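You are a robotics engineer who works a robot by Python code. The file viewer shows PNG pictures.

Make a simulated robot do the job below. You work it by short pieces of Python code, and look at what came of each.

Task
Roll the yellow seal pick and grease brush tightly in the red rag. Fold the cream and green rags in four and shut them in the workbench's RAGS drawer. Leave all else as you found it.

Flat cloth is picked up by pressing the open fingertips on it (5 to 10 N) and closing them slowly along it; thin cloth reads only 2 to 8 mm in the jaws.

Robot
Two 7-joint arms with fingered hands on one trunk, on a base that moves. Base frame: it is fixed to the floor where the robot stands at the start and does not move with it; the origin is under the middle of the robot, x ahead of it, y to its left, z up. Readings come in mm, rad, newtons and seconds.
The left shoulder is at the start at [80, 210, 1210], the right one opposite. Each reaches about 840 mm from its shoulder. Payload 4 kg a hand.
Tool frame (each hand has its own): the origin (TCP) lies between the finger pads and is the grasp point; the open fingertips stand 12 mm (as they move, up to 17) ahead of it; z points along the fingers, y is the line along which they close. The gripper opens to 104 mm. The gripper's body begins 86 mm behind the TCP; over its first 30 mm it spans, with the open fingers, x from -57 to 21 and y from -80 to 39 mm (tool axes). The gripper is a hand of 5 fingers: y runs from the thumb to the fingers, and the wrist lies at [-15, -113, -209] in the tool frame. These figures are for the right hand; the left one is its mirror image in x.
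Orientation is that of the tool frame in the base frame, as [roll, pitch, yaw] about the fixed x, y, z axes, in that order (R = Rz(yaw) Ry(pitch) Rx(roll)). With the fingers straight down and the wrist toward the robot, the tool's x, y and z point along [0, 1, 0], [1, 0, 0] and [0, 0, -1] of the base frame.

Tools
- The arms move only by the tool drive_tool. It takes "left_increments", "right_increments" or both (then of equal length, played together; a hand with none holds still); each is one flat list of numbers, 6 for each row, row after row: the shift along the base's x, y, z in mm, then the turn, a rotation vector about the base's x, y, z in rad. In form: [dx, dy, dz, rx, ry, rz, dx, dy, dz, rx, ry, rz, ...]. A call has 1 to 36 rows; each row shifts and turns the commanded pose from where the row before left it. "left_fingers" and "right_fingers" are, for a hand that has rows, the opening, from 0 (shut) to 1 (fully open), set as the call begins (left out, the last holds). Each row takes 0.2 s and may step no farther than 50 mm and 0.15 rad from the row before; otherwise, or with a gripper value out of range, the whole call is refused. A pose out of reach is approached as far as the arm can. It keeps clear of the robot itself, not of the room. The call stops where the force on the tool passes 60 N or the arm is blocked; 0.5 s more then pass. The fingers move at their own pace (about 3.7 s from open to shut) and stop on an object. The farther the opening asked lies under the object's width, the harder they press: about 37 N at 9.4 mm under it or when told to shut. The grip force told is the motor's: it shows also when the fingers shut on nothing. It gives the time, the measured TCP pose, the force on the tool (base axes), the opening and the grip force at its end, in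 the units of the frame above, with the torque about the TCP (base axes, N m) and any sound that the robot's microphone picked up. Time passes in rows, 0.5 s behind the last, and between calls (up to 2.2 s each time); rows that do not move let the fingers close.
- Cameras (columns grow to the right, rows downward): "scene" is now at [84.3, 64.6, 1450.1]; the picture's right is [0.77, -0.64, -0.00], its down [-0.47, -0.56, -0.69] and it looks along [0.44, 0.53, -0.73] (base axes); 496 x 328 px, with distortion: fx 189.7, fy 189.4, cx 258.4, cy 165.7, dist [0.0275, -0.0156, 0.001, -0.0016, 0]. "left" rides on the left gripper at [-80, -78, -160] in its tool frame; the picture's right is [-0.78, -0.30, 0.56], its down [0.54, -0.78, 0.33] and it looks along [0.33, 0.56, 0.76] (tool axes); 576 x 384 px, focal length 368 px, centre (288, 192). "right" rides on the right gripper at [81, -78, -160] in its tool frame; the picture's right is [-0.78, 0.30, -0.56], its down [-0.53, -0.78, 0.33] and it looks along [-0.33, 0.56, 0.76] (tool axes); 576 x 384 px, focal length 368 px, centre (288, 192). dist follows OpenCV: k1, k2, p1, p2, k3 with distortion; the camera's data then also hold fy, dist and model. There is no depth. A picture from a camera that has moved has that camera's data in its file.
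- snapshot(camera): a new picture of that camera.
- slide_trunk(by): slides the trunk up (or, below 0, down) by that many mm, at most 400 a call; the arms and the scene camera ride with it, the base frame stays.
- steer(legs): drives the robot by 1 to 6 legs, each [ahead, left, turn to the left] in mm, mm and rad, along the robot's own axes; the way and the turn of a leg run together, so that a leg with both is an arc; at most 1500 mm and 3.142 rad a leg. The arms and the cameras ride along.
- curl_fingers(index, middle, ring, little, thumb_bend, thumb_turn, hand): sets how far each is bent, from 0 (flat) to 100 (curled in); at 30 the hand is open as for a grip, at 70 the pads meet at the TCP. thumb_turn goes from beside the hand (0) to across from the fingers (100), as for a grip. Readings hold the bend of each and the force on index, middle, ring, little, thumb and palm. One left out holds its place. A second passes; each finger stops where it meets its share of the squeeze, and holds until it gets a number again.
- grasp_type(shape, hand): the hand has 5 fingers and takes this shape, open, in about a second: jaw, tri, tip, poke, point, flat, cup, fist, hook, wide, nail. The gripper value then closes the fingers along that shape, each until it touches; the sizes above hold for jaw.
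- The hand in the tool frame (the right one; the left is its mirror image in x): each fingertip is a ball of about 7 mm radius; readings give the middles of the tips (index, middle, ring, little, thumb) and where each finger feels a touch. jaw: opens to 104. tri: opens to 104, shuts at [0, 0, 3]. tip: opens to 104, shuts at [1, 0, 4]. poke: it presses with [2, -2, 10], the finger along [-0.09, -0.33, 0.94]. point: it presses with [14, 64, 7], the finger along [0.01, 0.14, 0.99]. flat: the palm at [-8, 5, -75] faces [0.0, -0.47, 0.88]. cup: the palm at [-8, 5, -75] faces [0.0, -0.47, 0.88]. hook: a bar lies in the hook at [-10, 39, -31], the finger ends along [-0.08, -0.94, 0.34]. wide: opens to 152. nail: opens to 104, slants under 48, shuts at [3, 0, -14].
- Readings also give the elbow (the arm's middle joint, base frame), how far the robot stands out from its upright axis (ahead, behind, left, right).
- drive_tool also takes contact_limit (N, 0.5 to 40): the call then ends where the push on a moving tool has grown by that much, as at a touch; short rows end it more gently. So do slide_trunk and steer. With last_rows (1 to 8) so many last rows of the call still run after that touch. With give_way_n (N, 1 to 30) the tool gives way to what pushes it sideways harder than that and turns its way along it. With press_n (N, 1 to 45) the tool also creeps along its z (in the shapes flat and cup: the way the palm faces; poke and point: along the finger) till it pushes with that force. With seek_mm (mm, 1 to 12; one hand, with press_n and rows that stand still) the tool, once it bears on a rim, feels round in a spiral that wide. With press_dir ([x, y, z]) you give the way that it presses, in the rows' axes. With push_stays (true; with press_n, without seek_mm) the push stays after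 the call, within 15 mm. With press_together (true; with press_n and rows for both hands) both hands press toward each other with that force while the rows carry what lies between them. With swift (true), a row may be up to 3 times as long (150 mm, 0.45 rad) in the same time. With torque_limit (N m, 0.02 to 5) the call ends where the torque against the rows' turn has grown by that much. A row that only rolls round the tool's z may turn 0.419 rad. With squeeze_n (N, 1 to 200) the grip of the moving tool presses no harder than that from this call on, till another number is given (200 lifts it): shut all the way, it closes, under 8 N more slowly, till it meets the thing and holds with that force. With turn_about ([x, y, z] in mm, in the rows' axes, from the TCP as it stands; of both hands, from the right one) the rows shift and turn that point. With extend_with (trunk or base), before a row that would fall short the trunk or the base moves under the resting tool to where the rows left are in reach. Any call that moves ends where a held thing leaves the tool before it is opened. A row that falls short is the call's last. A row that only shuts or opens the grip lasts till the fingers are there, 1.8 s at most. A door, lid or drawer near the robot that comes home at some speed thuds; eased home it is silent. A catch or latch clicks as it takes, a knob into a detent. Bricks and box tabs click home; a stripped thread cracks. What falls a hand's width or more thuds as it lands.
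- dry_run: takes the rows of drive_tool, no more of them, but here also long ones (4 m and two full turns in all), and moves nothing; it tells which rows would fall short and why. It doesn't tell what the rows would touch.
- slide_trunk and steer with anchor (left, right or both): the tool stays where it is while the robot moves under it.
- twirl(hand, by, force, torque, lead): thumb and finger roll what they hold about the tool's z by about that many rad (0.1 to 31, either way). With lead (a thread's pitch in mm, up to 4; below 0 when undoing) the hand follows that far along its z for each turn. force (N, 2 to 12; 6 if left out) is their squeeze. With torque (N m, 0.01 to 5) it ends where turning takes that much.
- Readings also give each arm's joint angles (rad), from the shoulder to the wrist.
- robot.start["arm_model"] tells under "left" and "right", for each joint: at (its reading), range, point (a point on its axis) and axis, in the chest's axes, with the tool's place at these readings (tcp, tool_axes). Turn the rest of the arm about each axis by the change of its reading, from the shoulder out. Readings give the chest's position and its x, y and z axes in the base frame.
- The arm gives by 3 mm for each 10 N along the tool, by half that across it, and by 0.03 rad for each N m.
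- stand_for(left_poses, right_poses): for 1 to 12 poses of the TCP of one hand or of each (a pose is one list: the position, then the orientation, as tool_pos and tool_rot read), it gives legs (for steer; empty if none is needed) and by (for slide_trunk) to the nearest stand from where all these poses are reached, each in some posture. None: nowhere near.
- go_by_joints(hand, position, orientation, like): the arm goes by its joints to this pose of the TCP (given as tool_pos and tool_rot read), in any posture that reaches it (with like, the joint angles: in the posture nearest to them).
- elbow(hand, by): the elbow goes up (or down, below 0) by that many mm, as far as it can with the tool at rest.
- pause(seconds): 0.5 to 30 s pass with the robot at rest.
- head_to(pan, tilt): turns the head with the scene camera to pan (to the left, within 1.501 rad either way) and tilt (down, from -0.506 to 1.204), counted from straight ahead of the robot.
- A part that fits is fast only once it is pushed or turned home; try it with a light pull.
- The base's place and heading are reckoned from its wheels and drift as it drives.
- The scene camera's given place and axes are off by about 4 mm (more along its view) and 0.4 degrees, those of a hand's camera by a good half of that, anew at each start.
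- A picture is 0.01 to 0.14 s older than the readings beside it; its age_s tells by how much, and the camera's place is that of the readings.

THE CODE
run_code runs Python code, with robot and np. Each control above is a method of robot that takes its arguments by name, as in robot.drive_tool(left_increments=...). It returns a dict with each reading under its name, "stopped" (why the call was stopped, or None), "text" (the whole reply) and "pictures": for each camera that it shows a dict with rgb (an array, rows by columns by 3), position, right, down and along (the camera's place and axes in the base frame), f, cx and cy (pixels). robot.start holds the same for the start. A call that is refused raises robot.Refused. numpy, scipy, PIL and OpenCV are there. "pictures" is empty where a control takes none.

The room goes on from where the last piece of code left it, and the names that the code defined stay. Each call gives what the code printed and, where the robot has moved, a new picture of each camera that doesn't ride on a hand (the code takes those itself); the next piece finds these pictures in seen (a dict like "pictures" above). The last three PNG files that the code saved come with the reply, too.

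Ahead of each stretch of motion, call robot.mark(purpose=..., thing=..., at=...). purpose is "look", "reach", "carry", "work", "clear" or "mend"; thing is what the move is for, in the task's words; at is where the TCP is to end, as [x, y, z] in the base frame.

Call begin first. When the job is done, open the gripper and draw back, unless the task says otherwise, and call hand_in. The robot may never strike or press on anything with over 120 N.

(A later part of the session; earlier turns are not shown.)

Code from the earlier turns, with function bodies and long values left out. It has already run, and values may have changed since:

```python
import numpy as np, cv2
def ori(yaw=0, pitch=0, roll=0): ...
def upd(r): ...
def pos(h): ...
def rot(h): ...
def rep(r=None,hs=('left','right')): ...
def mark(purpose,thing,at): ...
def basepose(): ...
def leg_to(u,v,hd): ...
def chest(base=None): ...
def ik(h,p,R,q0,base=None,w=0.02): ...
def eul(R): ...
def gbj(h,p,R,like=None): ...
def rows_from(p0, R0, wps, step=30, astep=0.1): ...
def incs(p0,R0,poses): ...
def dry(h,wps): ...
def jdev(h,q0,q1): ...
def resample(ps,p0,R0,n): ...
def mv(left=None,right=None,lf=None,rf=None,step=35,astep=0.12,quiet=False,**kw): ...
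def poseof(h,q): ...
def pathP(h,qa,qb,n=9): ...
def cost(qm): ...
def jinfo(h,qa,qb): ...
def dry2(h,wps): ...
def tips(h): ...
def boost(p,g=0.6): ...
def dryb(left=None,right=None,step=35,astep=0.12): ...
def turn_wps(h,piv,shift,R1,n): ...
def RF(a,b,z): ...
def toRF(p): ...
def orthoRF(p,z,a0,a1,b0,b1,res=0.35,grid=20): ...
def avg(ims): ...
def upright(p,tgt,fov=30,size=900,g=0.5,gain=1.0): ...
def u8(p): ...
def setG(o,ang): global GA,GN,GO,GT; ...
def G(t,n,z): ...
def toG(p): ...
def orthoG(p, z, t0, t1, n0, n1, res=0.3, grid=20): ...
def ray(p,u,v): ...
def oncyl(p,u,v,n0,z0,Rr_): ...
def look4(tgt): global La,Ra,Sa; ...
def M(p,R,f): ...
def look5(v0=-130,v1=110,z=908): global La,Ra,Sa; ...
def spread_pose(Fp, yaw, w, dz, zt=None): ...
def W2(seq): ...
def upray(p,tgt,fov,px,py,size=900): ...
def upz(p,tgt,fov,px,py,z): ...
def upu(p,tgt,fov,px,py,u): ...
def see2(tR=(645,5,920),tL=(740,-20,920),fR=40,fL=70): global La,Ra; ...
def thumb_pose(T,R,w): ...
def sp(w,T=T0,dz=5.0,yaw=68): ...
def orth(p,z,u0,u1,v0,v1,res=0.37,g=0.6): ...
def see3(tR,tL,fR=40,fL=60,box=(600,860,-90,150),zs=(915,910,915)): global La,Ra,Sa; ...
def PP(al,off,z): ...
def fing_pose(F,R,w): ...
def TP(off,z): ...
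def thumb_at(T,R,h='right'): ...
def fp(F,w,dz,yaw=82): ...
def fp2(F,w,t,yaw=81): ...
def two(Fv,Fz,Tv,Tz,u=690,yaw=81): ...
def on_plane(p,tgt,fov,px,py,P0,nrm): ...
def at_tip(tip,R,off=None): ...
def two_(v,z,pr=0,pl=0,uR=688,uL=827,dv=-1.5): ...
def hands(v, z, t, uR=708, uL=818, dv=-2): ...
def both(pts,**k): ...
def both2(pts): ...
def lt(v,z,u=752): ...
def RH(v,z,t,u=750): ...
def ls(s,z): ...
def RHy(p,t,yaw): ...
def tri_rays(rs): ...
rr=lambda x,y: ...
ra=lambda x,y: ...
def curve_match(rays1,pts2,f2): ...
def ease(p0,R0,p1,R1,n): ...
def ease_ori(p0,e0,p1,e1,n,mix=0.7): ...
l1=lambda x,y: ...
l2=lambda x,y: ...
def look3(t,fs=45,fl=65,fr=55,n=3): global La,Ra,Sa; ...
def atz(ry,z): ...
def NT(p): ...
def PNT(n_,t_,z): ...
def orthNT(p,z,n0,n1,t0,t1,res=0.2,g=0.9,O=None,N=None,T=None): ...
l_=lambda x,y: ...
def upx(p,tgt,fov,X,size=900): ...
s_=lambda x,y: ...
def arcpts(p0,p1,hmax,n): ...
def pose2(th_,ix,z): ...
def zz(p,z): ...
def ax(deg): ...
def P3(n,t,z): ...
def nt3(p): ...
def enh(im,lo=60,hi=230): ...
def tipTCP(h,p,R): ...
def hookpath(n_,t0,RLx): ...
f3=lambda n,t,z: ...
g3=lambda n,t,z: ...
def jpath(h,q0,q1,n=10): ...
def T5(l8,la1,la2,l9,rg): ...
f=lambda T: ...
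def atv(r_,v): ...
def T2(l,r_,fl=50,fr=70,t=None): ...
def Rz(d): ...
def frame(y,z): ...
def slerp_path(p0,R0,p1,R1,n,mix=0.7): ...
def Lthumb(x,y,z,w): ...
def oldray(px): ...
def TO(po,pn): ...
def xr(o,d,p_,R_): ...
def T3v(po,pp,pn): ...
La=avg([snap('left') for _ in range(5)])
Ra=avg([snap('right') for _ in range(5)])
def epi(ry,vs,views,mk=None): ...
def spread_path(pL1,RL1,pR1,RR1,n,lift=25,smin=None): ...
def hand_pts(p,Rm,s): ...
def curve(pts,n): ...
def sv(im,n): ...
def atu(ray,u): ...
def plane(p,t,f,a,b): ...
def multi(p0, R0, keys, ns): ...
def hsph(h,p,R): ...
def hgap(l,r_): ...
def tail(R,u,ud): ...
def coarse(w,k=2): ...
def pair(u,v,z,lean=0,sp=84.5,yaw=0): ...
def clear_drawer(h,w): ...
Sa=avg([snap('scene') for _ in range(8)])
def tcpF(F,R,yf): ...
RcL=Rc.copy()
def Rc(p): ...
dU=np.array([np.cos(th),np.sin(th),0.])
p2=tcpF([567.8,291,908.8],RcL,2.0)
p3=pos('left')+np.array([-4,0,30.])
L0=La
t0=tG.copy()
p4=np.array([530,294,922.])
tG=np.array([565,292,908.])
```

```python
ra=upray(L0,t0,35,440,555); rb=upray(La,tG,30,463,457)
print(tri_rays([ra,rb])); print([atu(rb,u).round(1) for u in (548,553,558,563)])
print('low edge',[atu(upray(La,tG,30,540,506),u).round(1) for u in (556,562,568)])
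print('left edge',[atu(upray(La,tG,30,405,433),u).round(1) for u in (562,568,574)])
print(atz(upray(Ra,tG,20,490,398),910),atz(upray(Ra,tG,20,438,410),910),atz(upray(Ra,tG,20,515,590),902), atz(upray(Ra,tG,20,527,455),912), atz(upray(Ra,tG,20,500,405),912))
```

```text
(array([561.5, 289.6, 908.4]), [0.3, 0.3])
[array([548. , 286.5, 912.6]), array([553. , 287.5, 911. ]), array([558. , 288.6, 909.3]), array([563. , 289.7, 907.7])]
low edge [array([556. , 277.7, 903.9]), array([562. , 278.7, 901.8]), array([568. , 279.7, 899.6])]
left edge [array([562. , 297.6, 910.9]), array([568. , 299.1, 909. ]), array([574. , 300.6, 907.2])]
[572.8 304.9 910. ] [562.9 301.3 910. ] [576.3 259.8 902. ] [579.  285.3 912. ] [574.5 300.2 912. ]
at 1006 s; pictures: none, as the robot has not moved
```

```python
A1=tcpF([592,290,914.],RcL,25.5)
mark('mend','cream rag',A1+np.array([-14,0,0]))
wl=multi(pos('left'),rot('left'),[(A1+[-12,0,17],RcL),(A1,RcL)],[3,3])
r=mv(left=wl)
rows=[]
for d in [0,0,0,0,0,2,3.5,4,3.5,2]: rows+=list(-d*dU)+[0,0,0]
r=robot.drive_tool(left_increments=[float(x) for x in rows],press_n=5,press_dir=[0,0,-1]); upd(r); rep(r,['left'])
print(tips('left')[[0,1,4]])
p5=pos('left')
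wl=multi(p5,RcL,[(p5+[-2,0,10],RcL),(np.array([535,292,912.]),RcL)],[2,3])
r=mv(left=wl)
print(tips('left')[[0,1,4]])
tG=np.array([555,290,905.])
look3(tG,18,30,20,3)
```

```text
left p [572.1 293.2 899. ] z [ 0.71 -0.12 -0.69] y [ 0.68 -0.12  0.72] F [-1.3  1.9  1.8] w 36.0 gf 0.1 ff [0.0, 0.0, 0.0, 0.1, 0.0, 0.0] elb [  99.  484. 1061.] q [-0.11 -0.46 -0.37  1.59  0.73  0.43 -0.82]
  > left joints allow a turn about the tool's z of: [1.396, -1.047]
left p [557.2 293.4 893.1] z [ 0.71 -0.12 -0.69] y [ 0.68 -0.12  0.72] F [0.4 0.6 3.7] w 37.6 gf 0.0 ff [0.1, 0.0, 0.0, 0.1, 0.0, 0.1] elb [  92.  490. 1066.] q [-0.14 -0.48 -0.36  1.58  0.71  0.48 -0.79]
[[576.094 281.219 908.278]
 [579.984 298.807 909.785]
 [540.665 295.968 871.05 ]]
left p [534.5 292.3 910.5] z [ 0.71 -0.13 -0.69] y [ 0.69 -0.12  0.72] F [ 1.6 -0.7  0.9] w 36.4 gf 0.0 ff [0.1, 0.0, 0.0, 0.1, 0.1, 0.0] elb [  69.  491. 1081.] q [-0.13 -0.58 -0.39  1.68  0.71  0.47 -0.82]
  > left joints allow a turn about the tool's z of: [3.491, -0.873]
[[553.573 280.234 925.62 ]
 [556.703 296.132 925.458]
 [517.824 294.662 888.572]]
at 1012 s; pictures: scene, a.png, b.png, c.png
```

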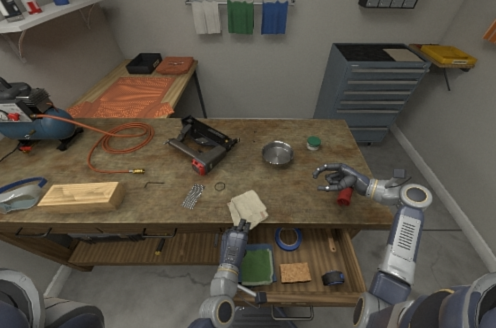

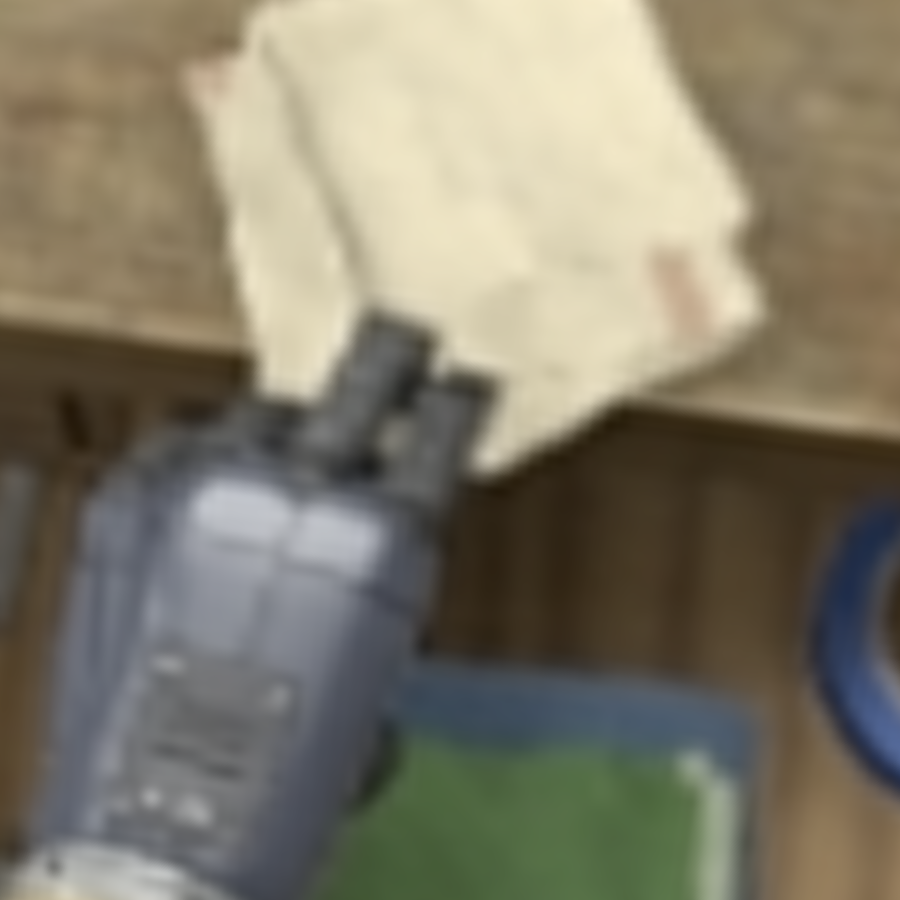

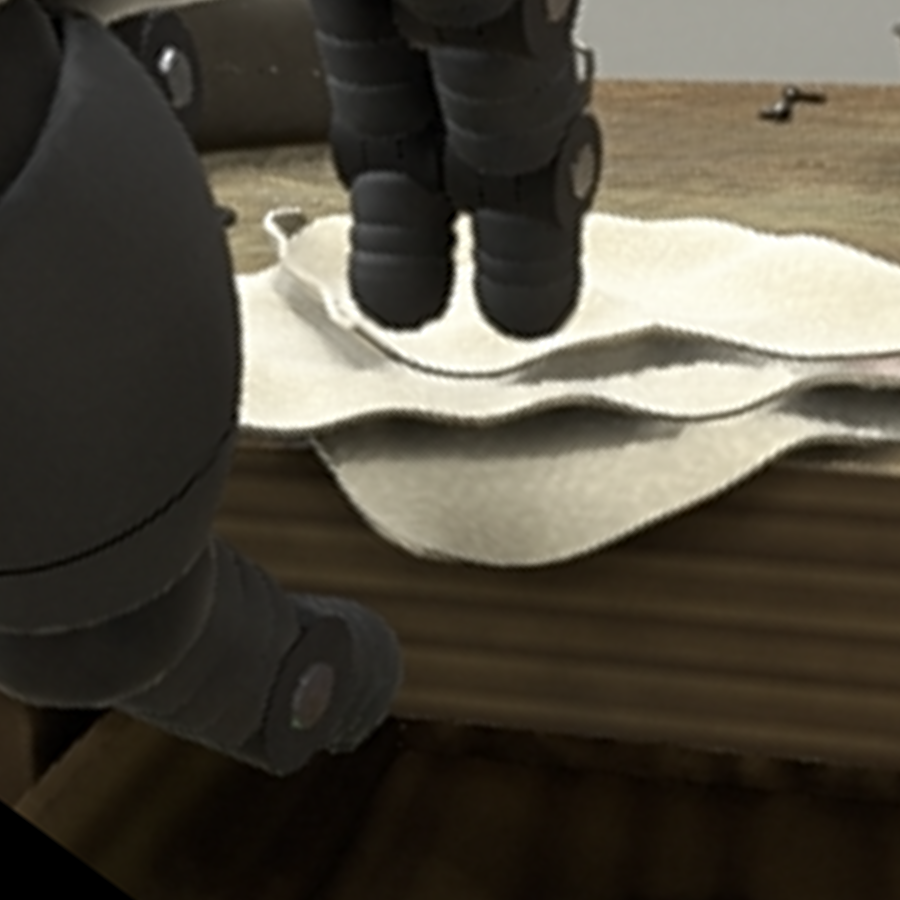

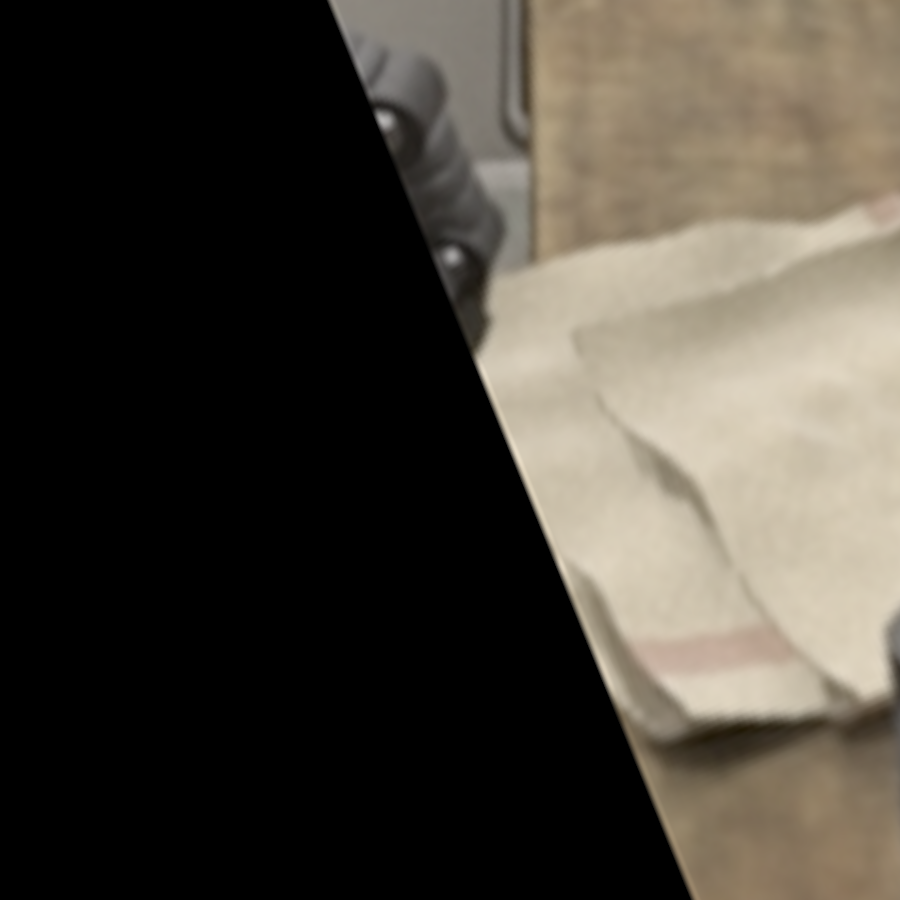

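```python
for nm,p,us in [('tip',(420,552),(538,542,546,550)),('low',(530,567),(546,550,554)),('left',(350,500),(550,556,562)),('mid edge',(460,420),(558,562,566))]:
    print(nm,[atu(upray(La,tG,30,*p),u).round(1) for u in us])
print(atz(upray(Sa,tG,18,482,476),895),atz(upray(Sa,tG,18,630,405),902),atz(upray(Sa,tG,18,800,430),900))
```

```text
tip [array([538. , 289.6, 897.1]), array([542. , 290.6, 895.6]), array([546. , 291.7, 894.1]), array([550. , 292.7, 892.6])]
low [array([546. , 277.6, 893.3]), array([550. , 278.4, 891.8]), array([554. , 279.1, 890.2])]
left [array([550. , 301.9, 898.9]), array([556. , 303.8, 896.8]), array([562. , 305.6, 894.7])]
mid edge [array([558. , 289.3, 908.2]), array([562. , 290.2, 907. ]), array([566. , 291.2, 905.9])]
[553.2 281.4 895. ] [574.9 246.5 902. ] [574.9 202.9 900. ]
at 1012 s; pictures: none, as the robot has not moved
```

```python
Rk=ori(-9,53,0)
def tcpT(T,R,yt): return np.array(T,float)-R@np.array([0,-yt,2.])
k1=tcpT([532,291,874],Rk,26); k2=tcpT([551.5,289.5,878],Rk,26); k3=tcpT([551.5,289.5,892],Rk,26); k4=tcpT([552,289.5,909],Rk,7)
print(k1,k2,k3,k4, k1+Rk@np.array([0,26,4.]),k2+Rk@np.array([0,26,4.]))
wl=multi(pos('left'),rot('left'),[(k1,Rk),(k2,Rk),(k3,Rk)],[3,3,3])
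dryb(left=wl)
mark('mend','cream rag',k4)
r=mv(left=wl)
print(tips('left')[[0,1,4]])
look3(tG,18,30,20,2)
```

```text
[545.877 288.802 895.968] [565.377 287.302 899.968] [565.377 287.302 913.968] [554.583 289.091 915.794] [564.487 285.855 914.325] [583.987 284.355 918.325]
9 ['every row is in reach']
left p [566.1 286.9 913.8] z [ 0.79 -0.13 -0.6 ] y [ 0.6 -0.1  0.8] F [ 0.2  2.1 -0.9] w 36.4 gf 0.0 ff [0.1, 0.0, 0.0, 0.1, 0.0, 0.0] elb [ 102.  495. 1060.] q [-0.18 -0.45 -0.38  1.55  0.65  0.61 -0.74]
  > left joints allow a turn about the tool's z of: [1.571, -1.571]
[[583.306 275.251 931.224]
 [586.282 291.179 931.218]
 [552.055 288.827 890.02 ]]
at 1014 s; pictures: scene, a.png, b.png, c.png
```

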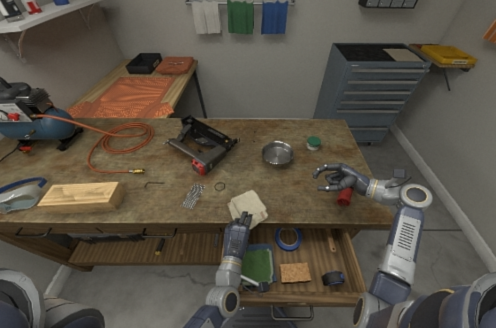

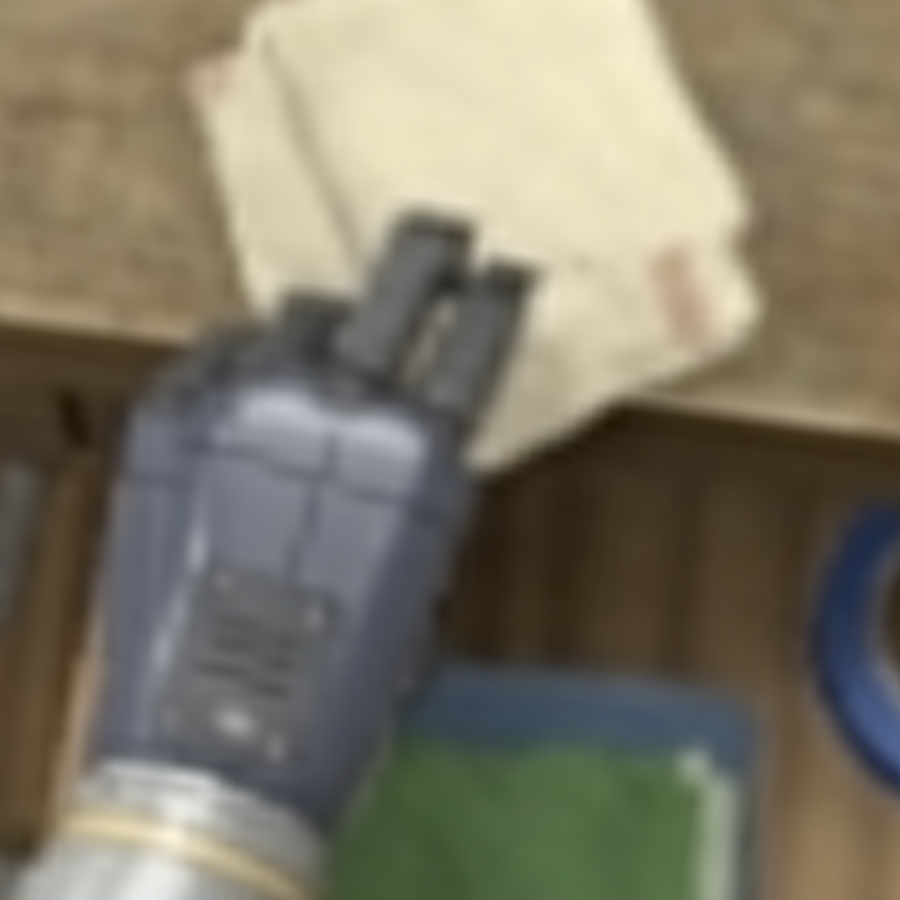

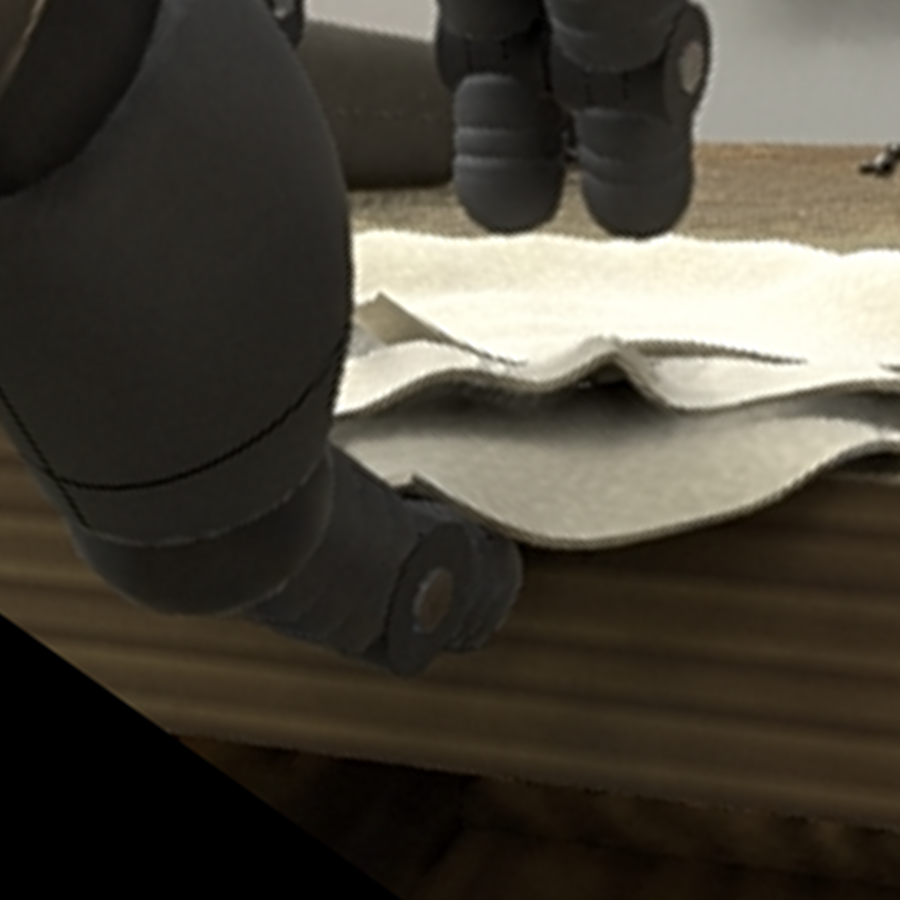

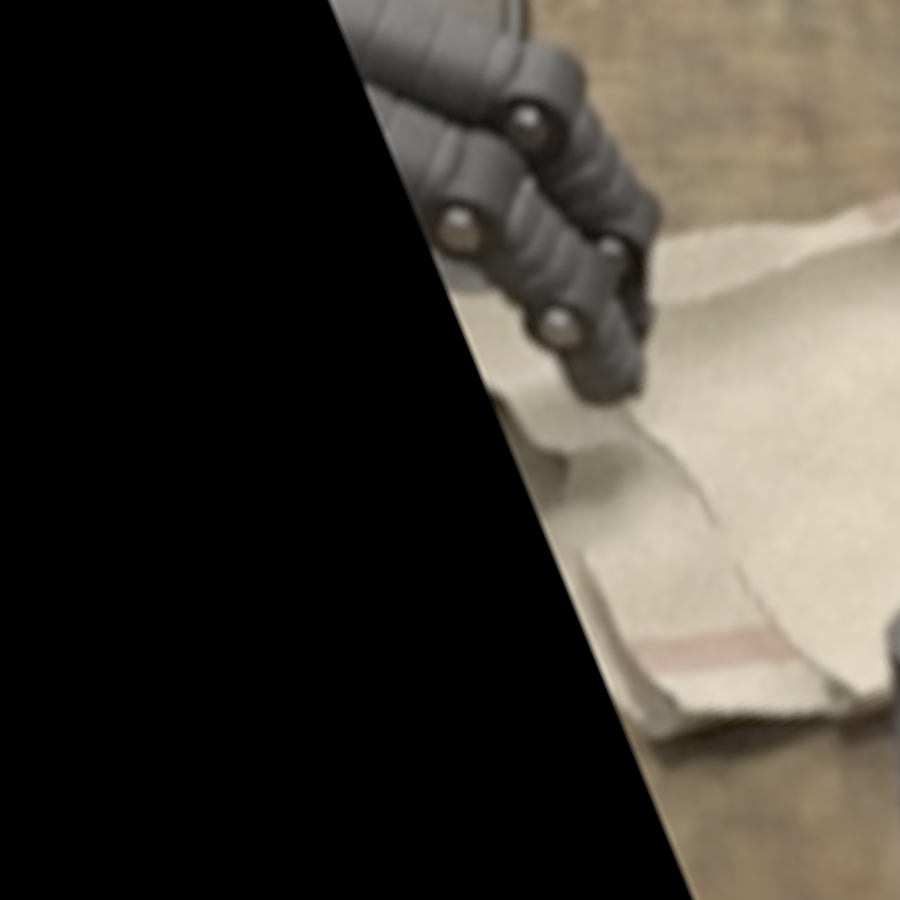

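```python
k4=np.array([554.5,288.5,917.5])
r=mv(left=[((pos('left')+k4)/2+[0,0,2.5],Rk,2),(k4,Rk,3),(k4,Rk,4)],lf=0.0,squeeze_n=15)
print([np.round(rot('left').T@(t-pos('left')),1) for t in tips('left')[[0,1,4]]])
look3(tG,18,30,20,2)
```

```text
left p [554.4 288.8 917.8] z [ 0.79 -0.12 -0.6 ] y [ 0.6  -0.09  0.8 ] F [0.1 0.4 1.2] w 0.0 gf 15.2 ff [0.0, 0.0, 0.0, 0.1, 0.0, 0.1] elb [  92.  496. 1066.] q [-0.17 -0.49 -0.39  1.58  0.65  0.62 -0.74]
  > left joints allow a turn about the tool's z of: [3.665, -1.396]
[array([-9.1,  1.6,  3.9]), array([8.3, 3.5, 5.9]), array([ 0.6, -6.7,  4. ])]
at 1016 s; pictures: scene, a.png, b.png, c.png
```

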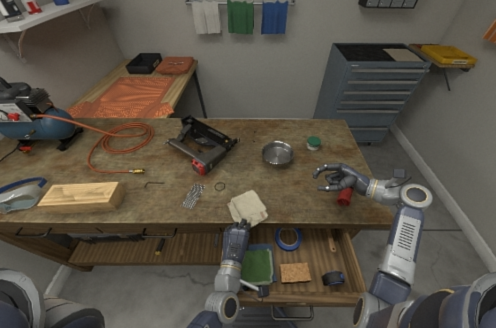

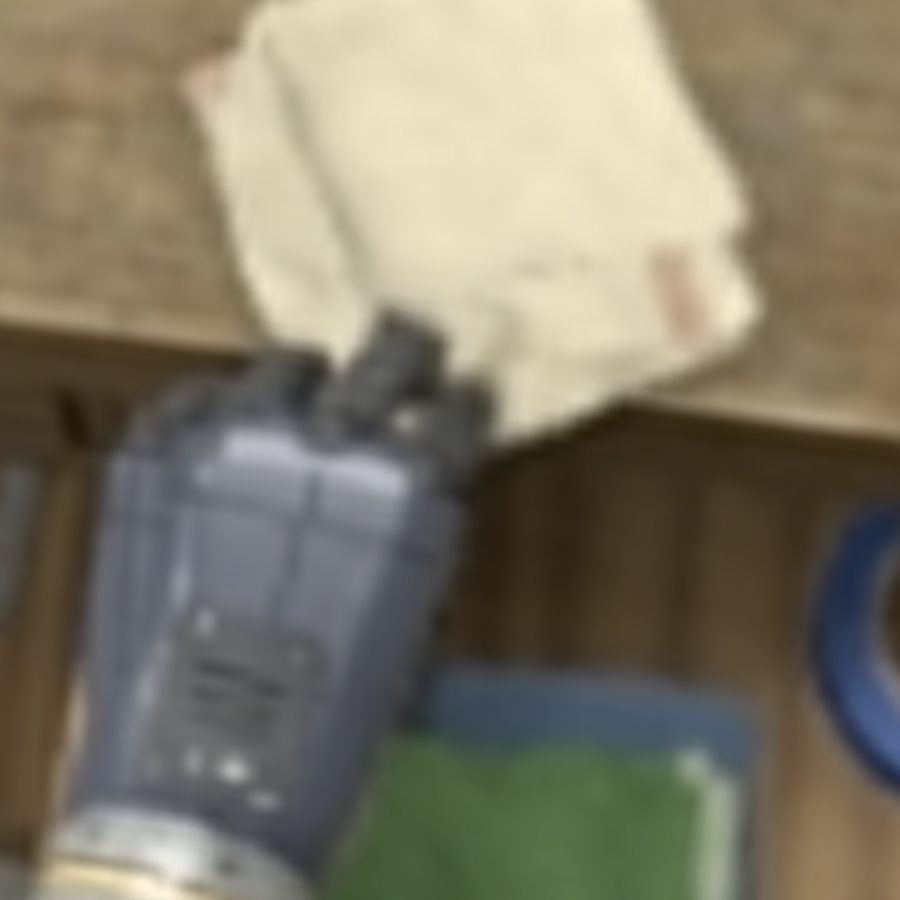

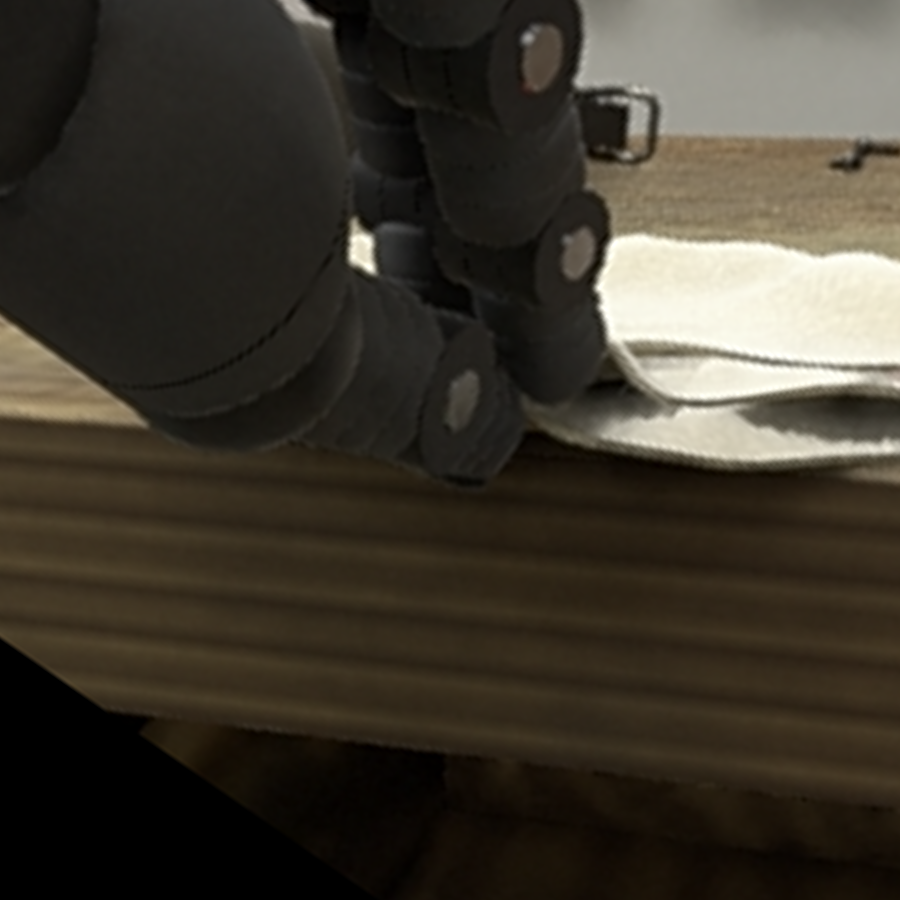

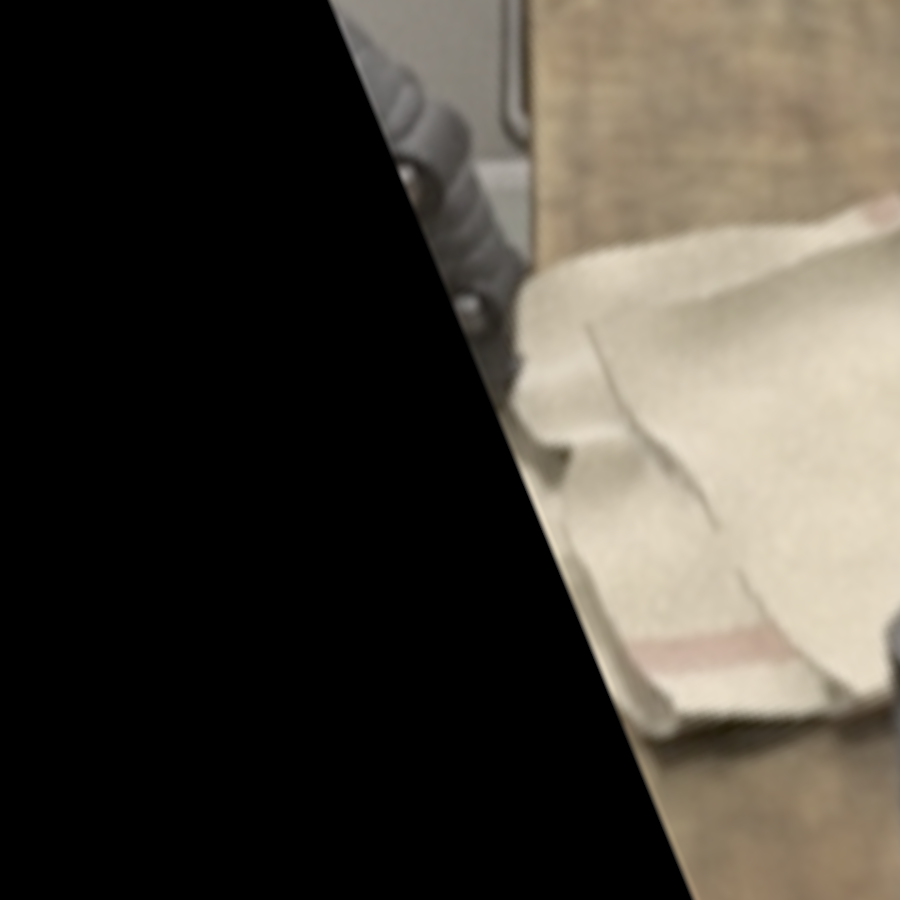

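```python
keysL=[(np.array([560,283,945.]),ori(-10,44,0)),(np.array([600,262,1005.]),ori(-20,8,0)),(np.array([650,255,1120.]),ori(-14,0,-3)),(np.array([685,280,1248.]),ori(-5,0,-10))]
wl=multi(pos('left'),rot('left'),keysL,[4,8,8,9])
dryb(left=wl)
```

```text
29 ['every row is in reach']
at 1016 s; pictures: scene
```

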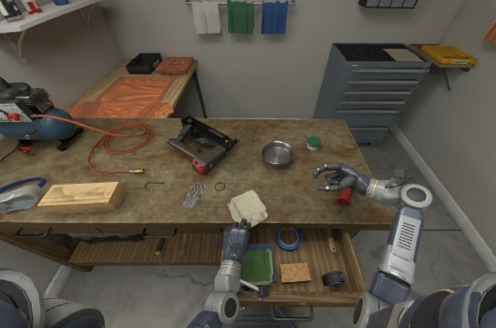

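```python
mark('mend','cream rag',keysL[-1][0])
r=mv(left=wl)
print([np.round(rot('left').T@(t-pos('left')),1) for t in tips('left')[[0,1,4]]])
upd(robot.pause(seconds=1.0))
tG=np.array([685,275,1080.])
look3(tG,40,50,55,3)
```

```text
left p [ 684.4  280.1 1247.8] z [-0.01 -0.17 -0.98] y [ 1.   -0.09  0.  ] F [ 0.5 -0.7  0.6] w 0.0 gf 15.0 ff [0.0, 0.1, 0.1, 0.0, 0.0, 0.1] elb [ 520.  518. 1214.] q [ 0.16  1.25 -0.66  1.68  0.66 -1.94  0.82]
  > left joints allow a turn about the tool's z of: [2.443, -1.222]
[array([-9.1,  1.6,  3.9]), array([8.3, 3.5, 5.9]), array([-1. , -7.1,  3.7])]
at 1026 s; pictures: scene, a.png, b.png, c.png
```

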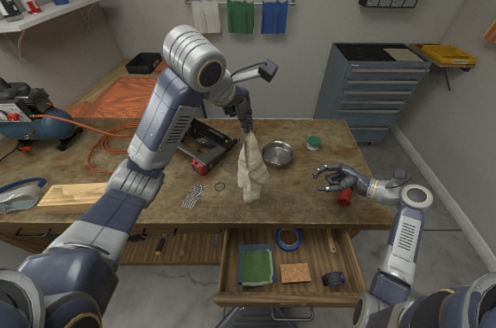

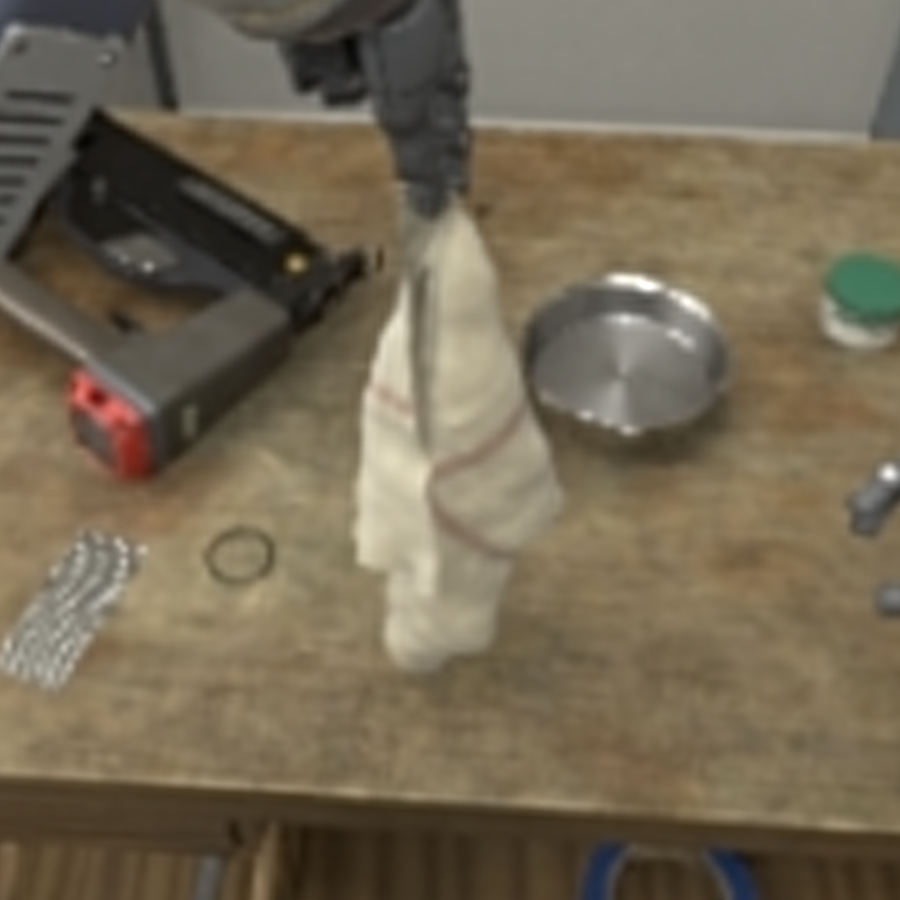

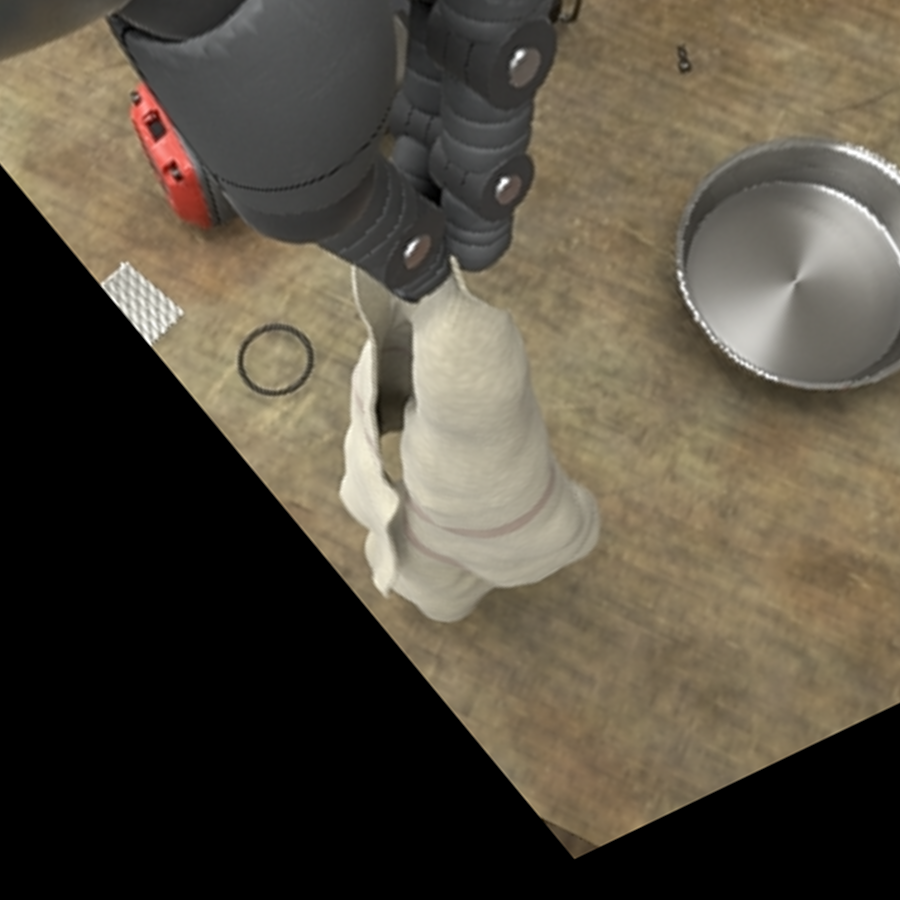

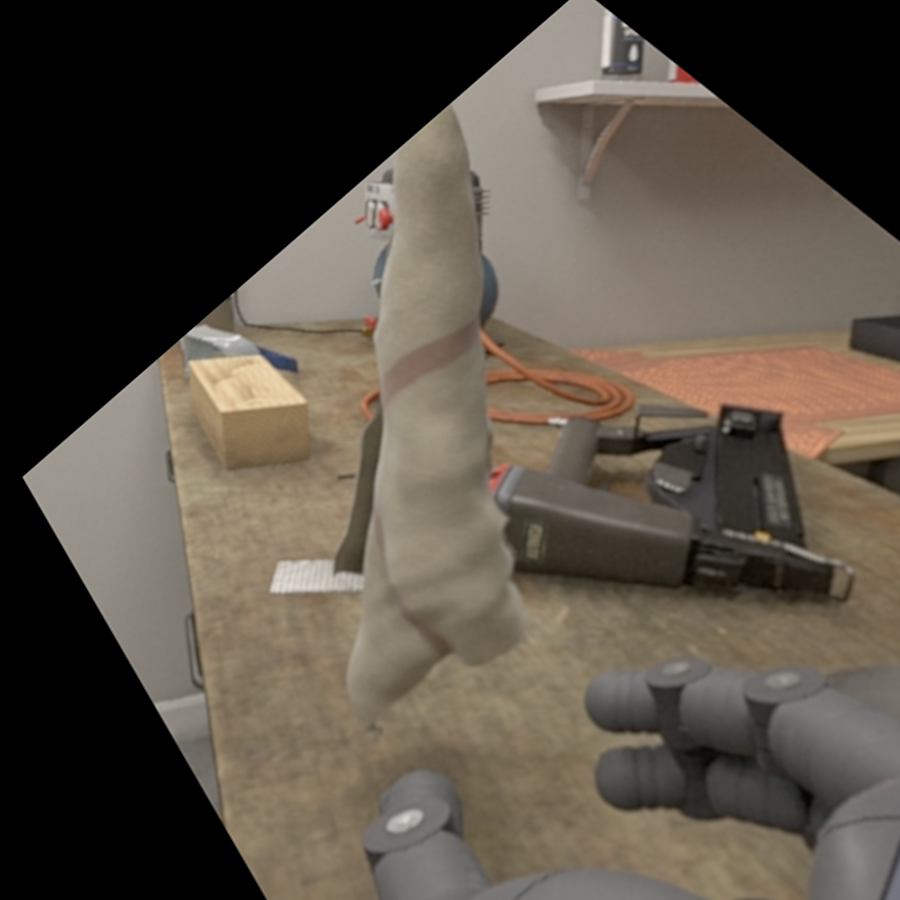

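```python
wp=slerp_path(pos('left'),rot('left'),np.array([670,290,1248.]),ori(-115,0,-8),22)
dryb(left=wp)
dryb(left=wp+[(np.array([670,290,1248.]),ori(-150,0,-8),6)])
```

```text
22 ['every row is in reach']
28 ['left hand would fall short: row 28 (row 28: joint 5, 6 at its end (1 is at the shoulder); short by 0.0 mm and 0.105 rad; the last pose is in reach with the trunk moved by 50.0 mm; with extend_with the robot looks for a place from which the rows are in reach)']
at 1027 s; pictures: scene
```

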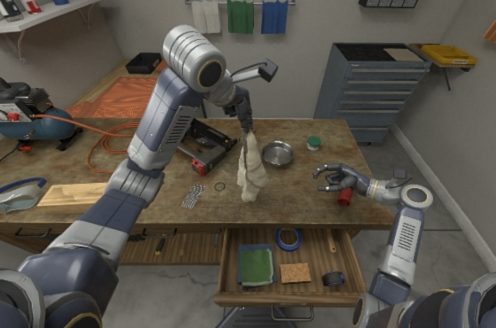

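```python
mark('mend','cream rag',np.array([670,290,1248.]))
r=mv(left=wp)
upd(robot.pause(seconds=1.0))
tG=np.array([665,280,1060.])
look3(tG,32,45,45,3)
```

```text
left p [ 669.7  290.  1248. ] z [-0.13  0.05 -0.99] y [-0.42 -0.91  0.01] F [0.4 1.6 1.1] w 0.0 gf 15.4 ff [0.0, 0.0, 0.0, 0.1, 0.0, 0.0] elb [ 537.  538. 1324.] q [ 0.2   1.61 -1.02  0.84  1.92 -1.93 -1.1 ]
  > left joints allow a turn about the tool's z of: [0.175, -2.793]
at 1033 s; pictures: scene, a.png, b.png, c.png
```

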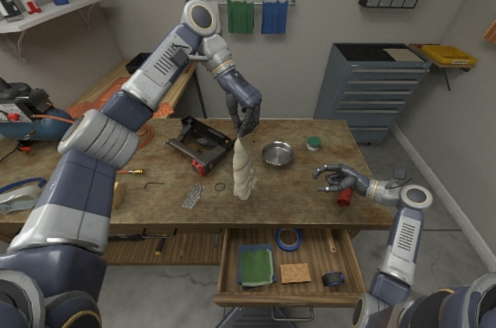

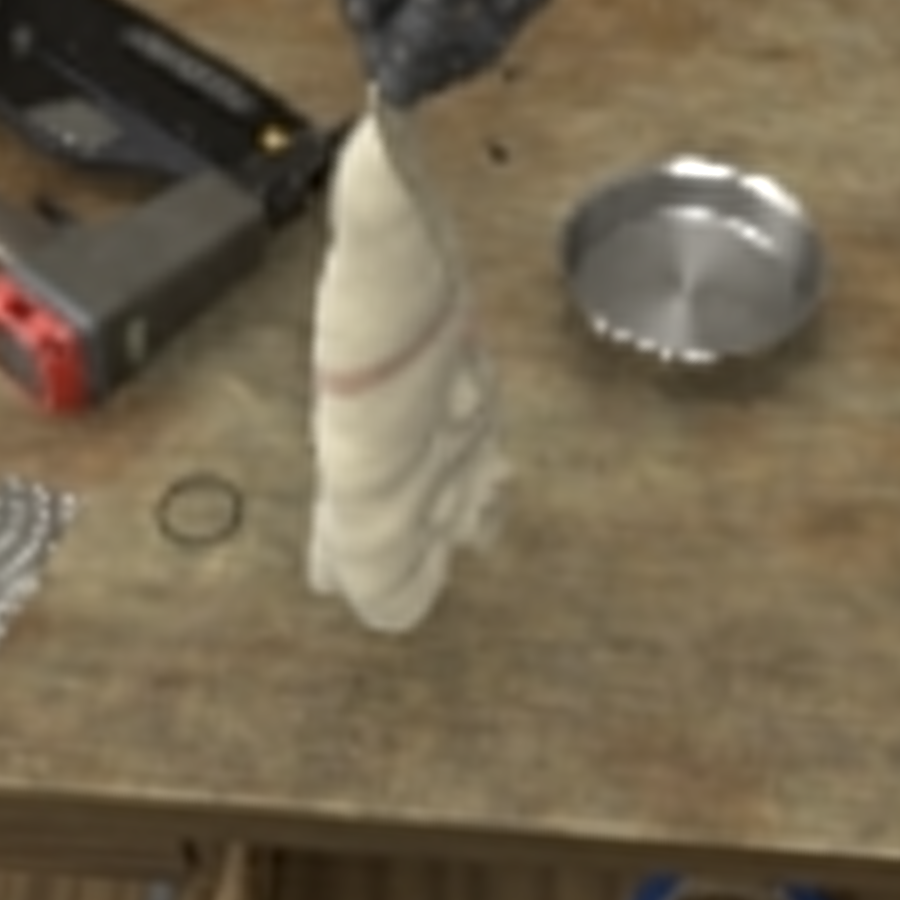

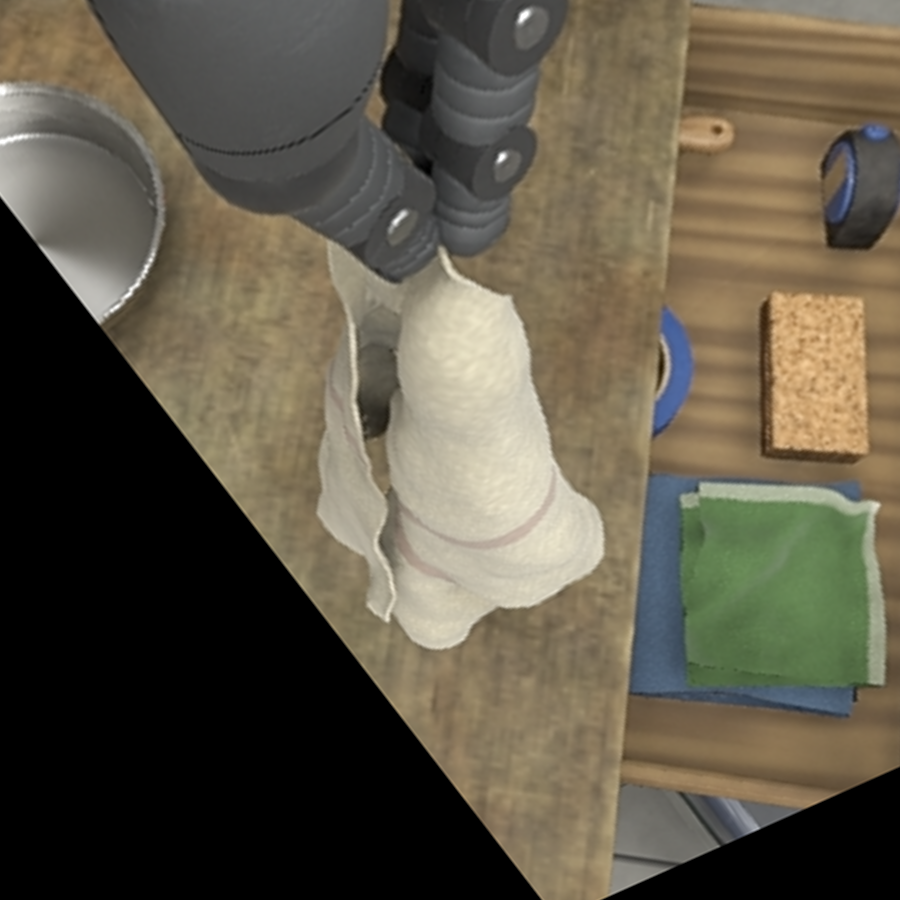

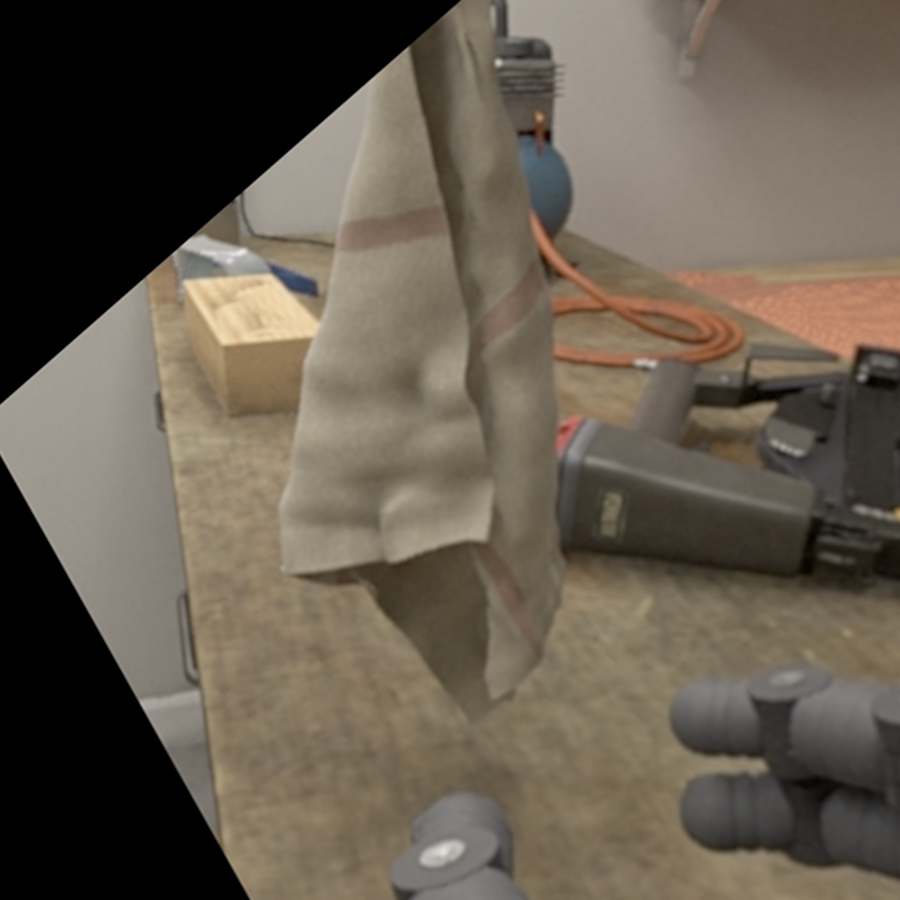

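```python
for nm,s,r_ in [('B',(510,470),(490,541)),('bump',(447,540),(388,562)),('near',(400,630),(283,572)),('lobe tip',(487,545),(490,697)),('stripe end',(455,308),(443,220)),('lobe',(497,420),(555,430)),('lobe stripe',(470,340),(490,330))]:
    print(nm,tri_rays([upray(Sa,tG,32,*s),upray(Ra,tG,45,*r_)]))
t2=np.array([665,255,1030.])
sv(upright(Sa,t2,16,900,1.2,1.0),'a.png'); sv(upright(Ra,t2,28,900,0.9,1.2),'c.png')
```

```text
B (array([ 673.9,  255.2, 1034.4]), [1.5, 1.5])
bump (array([ 643.7,  279.2, 1020.1]), [3.6, 3.6])
near (array([ 605.3,  295.4, 1012.3]), [2.2, 2.2])
lobe tip (array([679.8, 263.6, 964.4]), [4.1, 4.1])
stripe end (array([ 663. ,  278. , 1144.4]), [1.1, 1.1])
lobe (array([ 690.4,  261.1, 1064.9]), [9.9, 9.9])
lobe stripe (array([ 679.5,  273.4, 1107.2]), [2.3, 2.3])
at 1033 s; pictures: a.png, c.png
```

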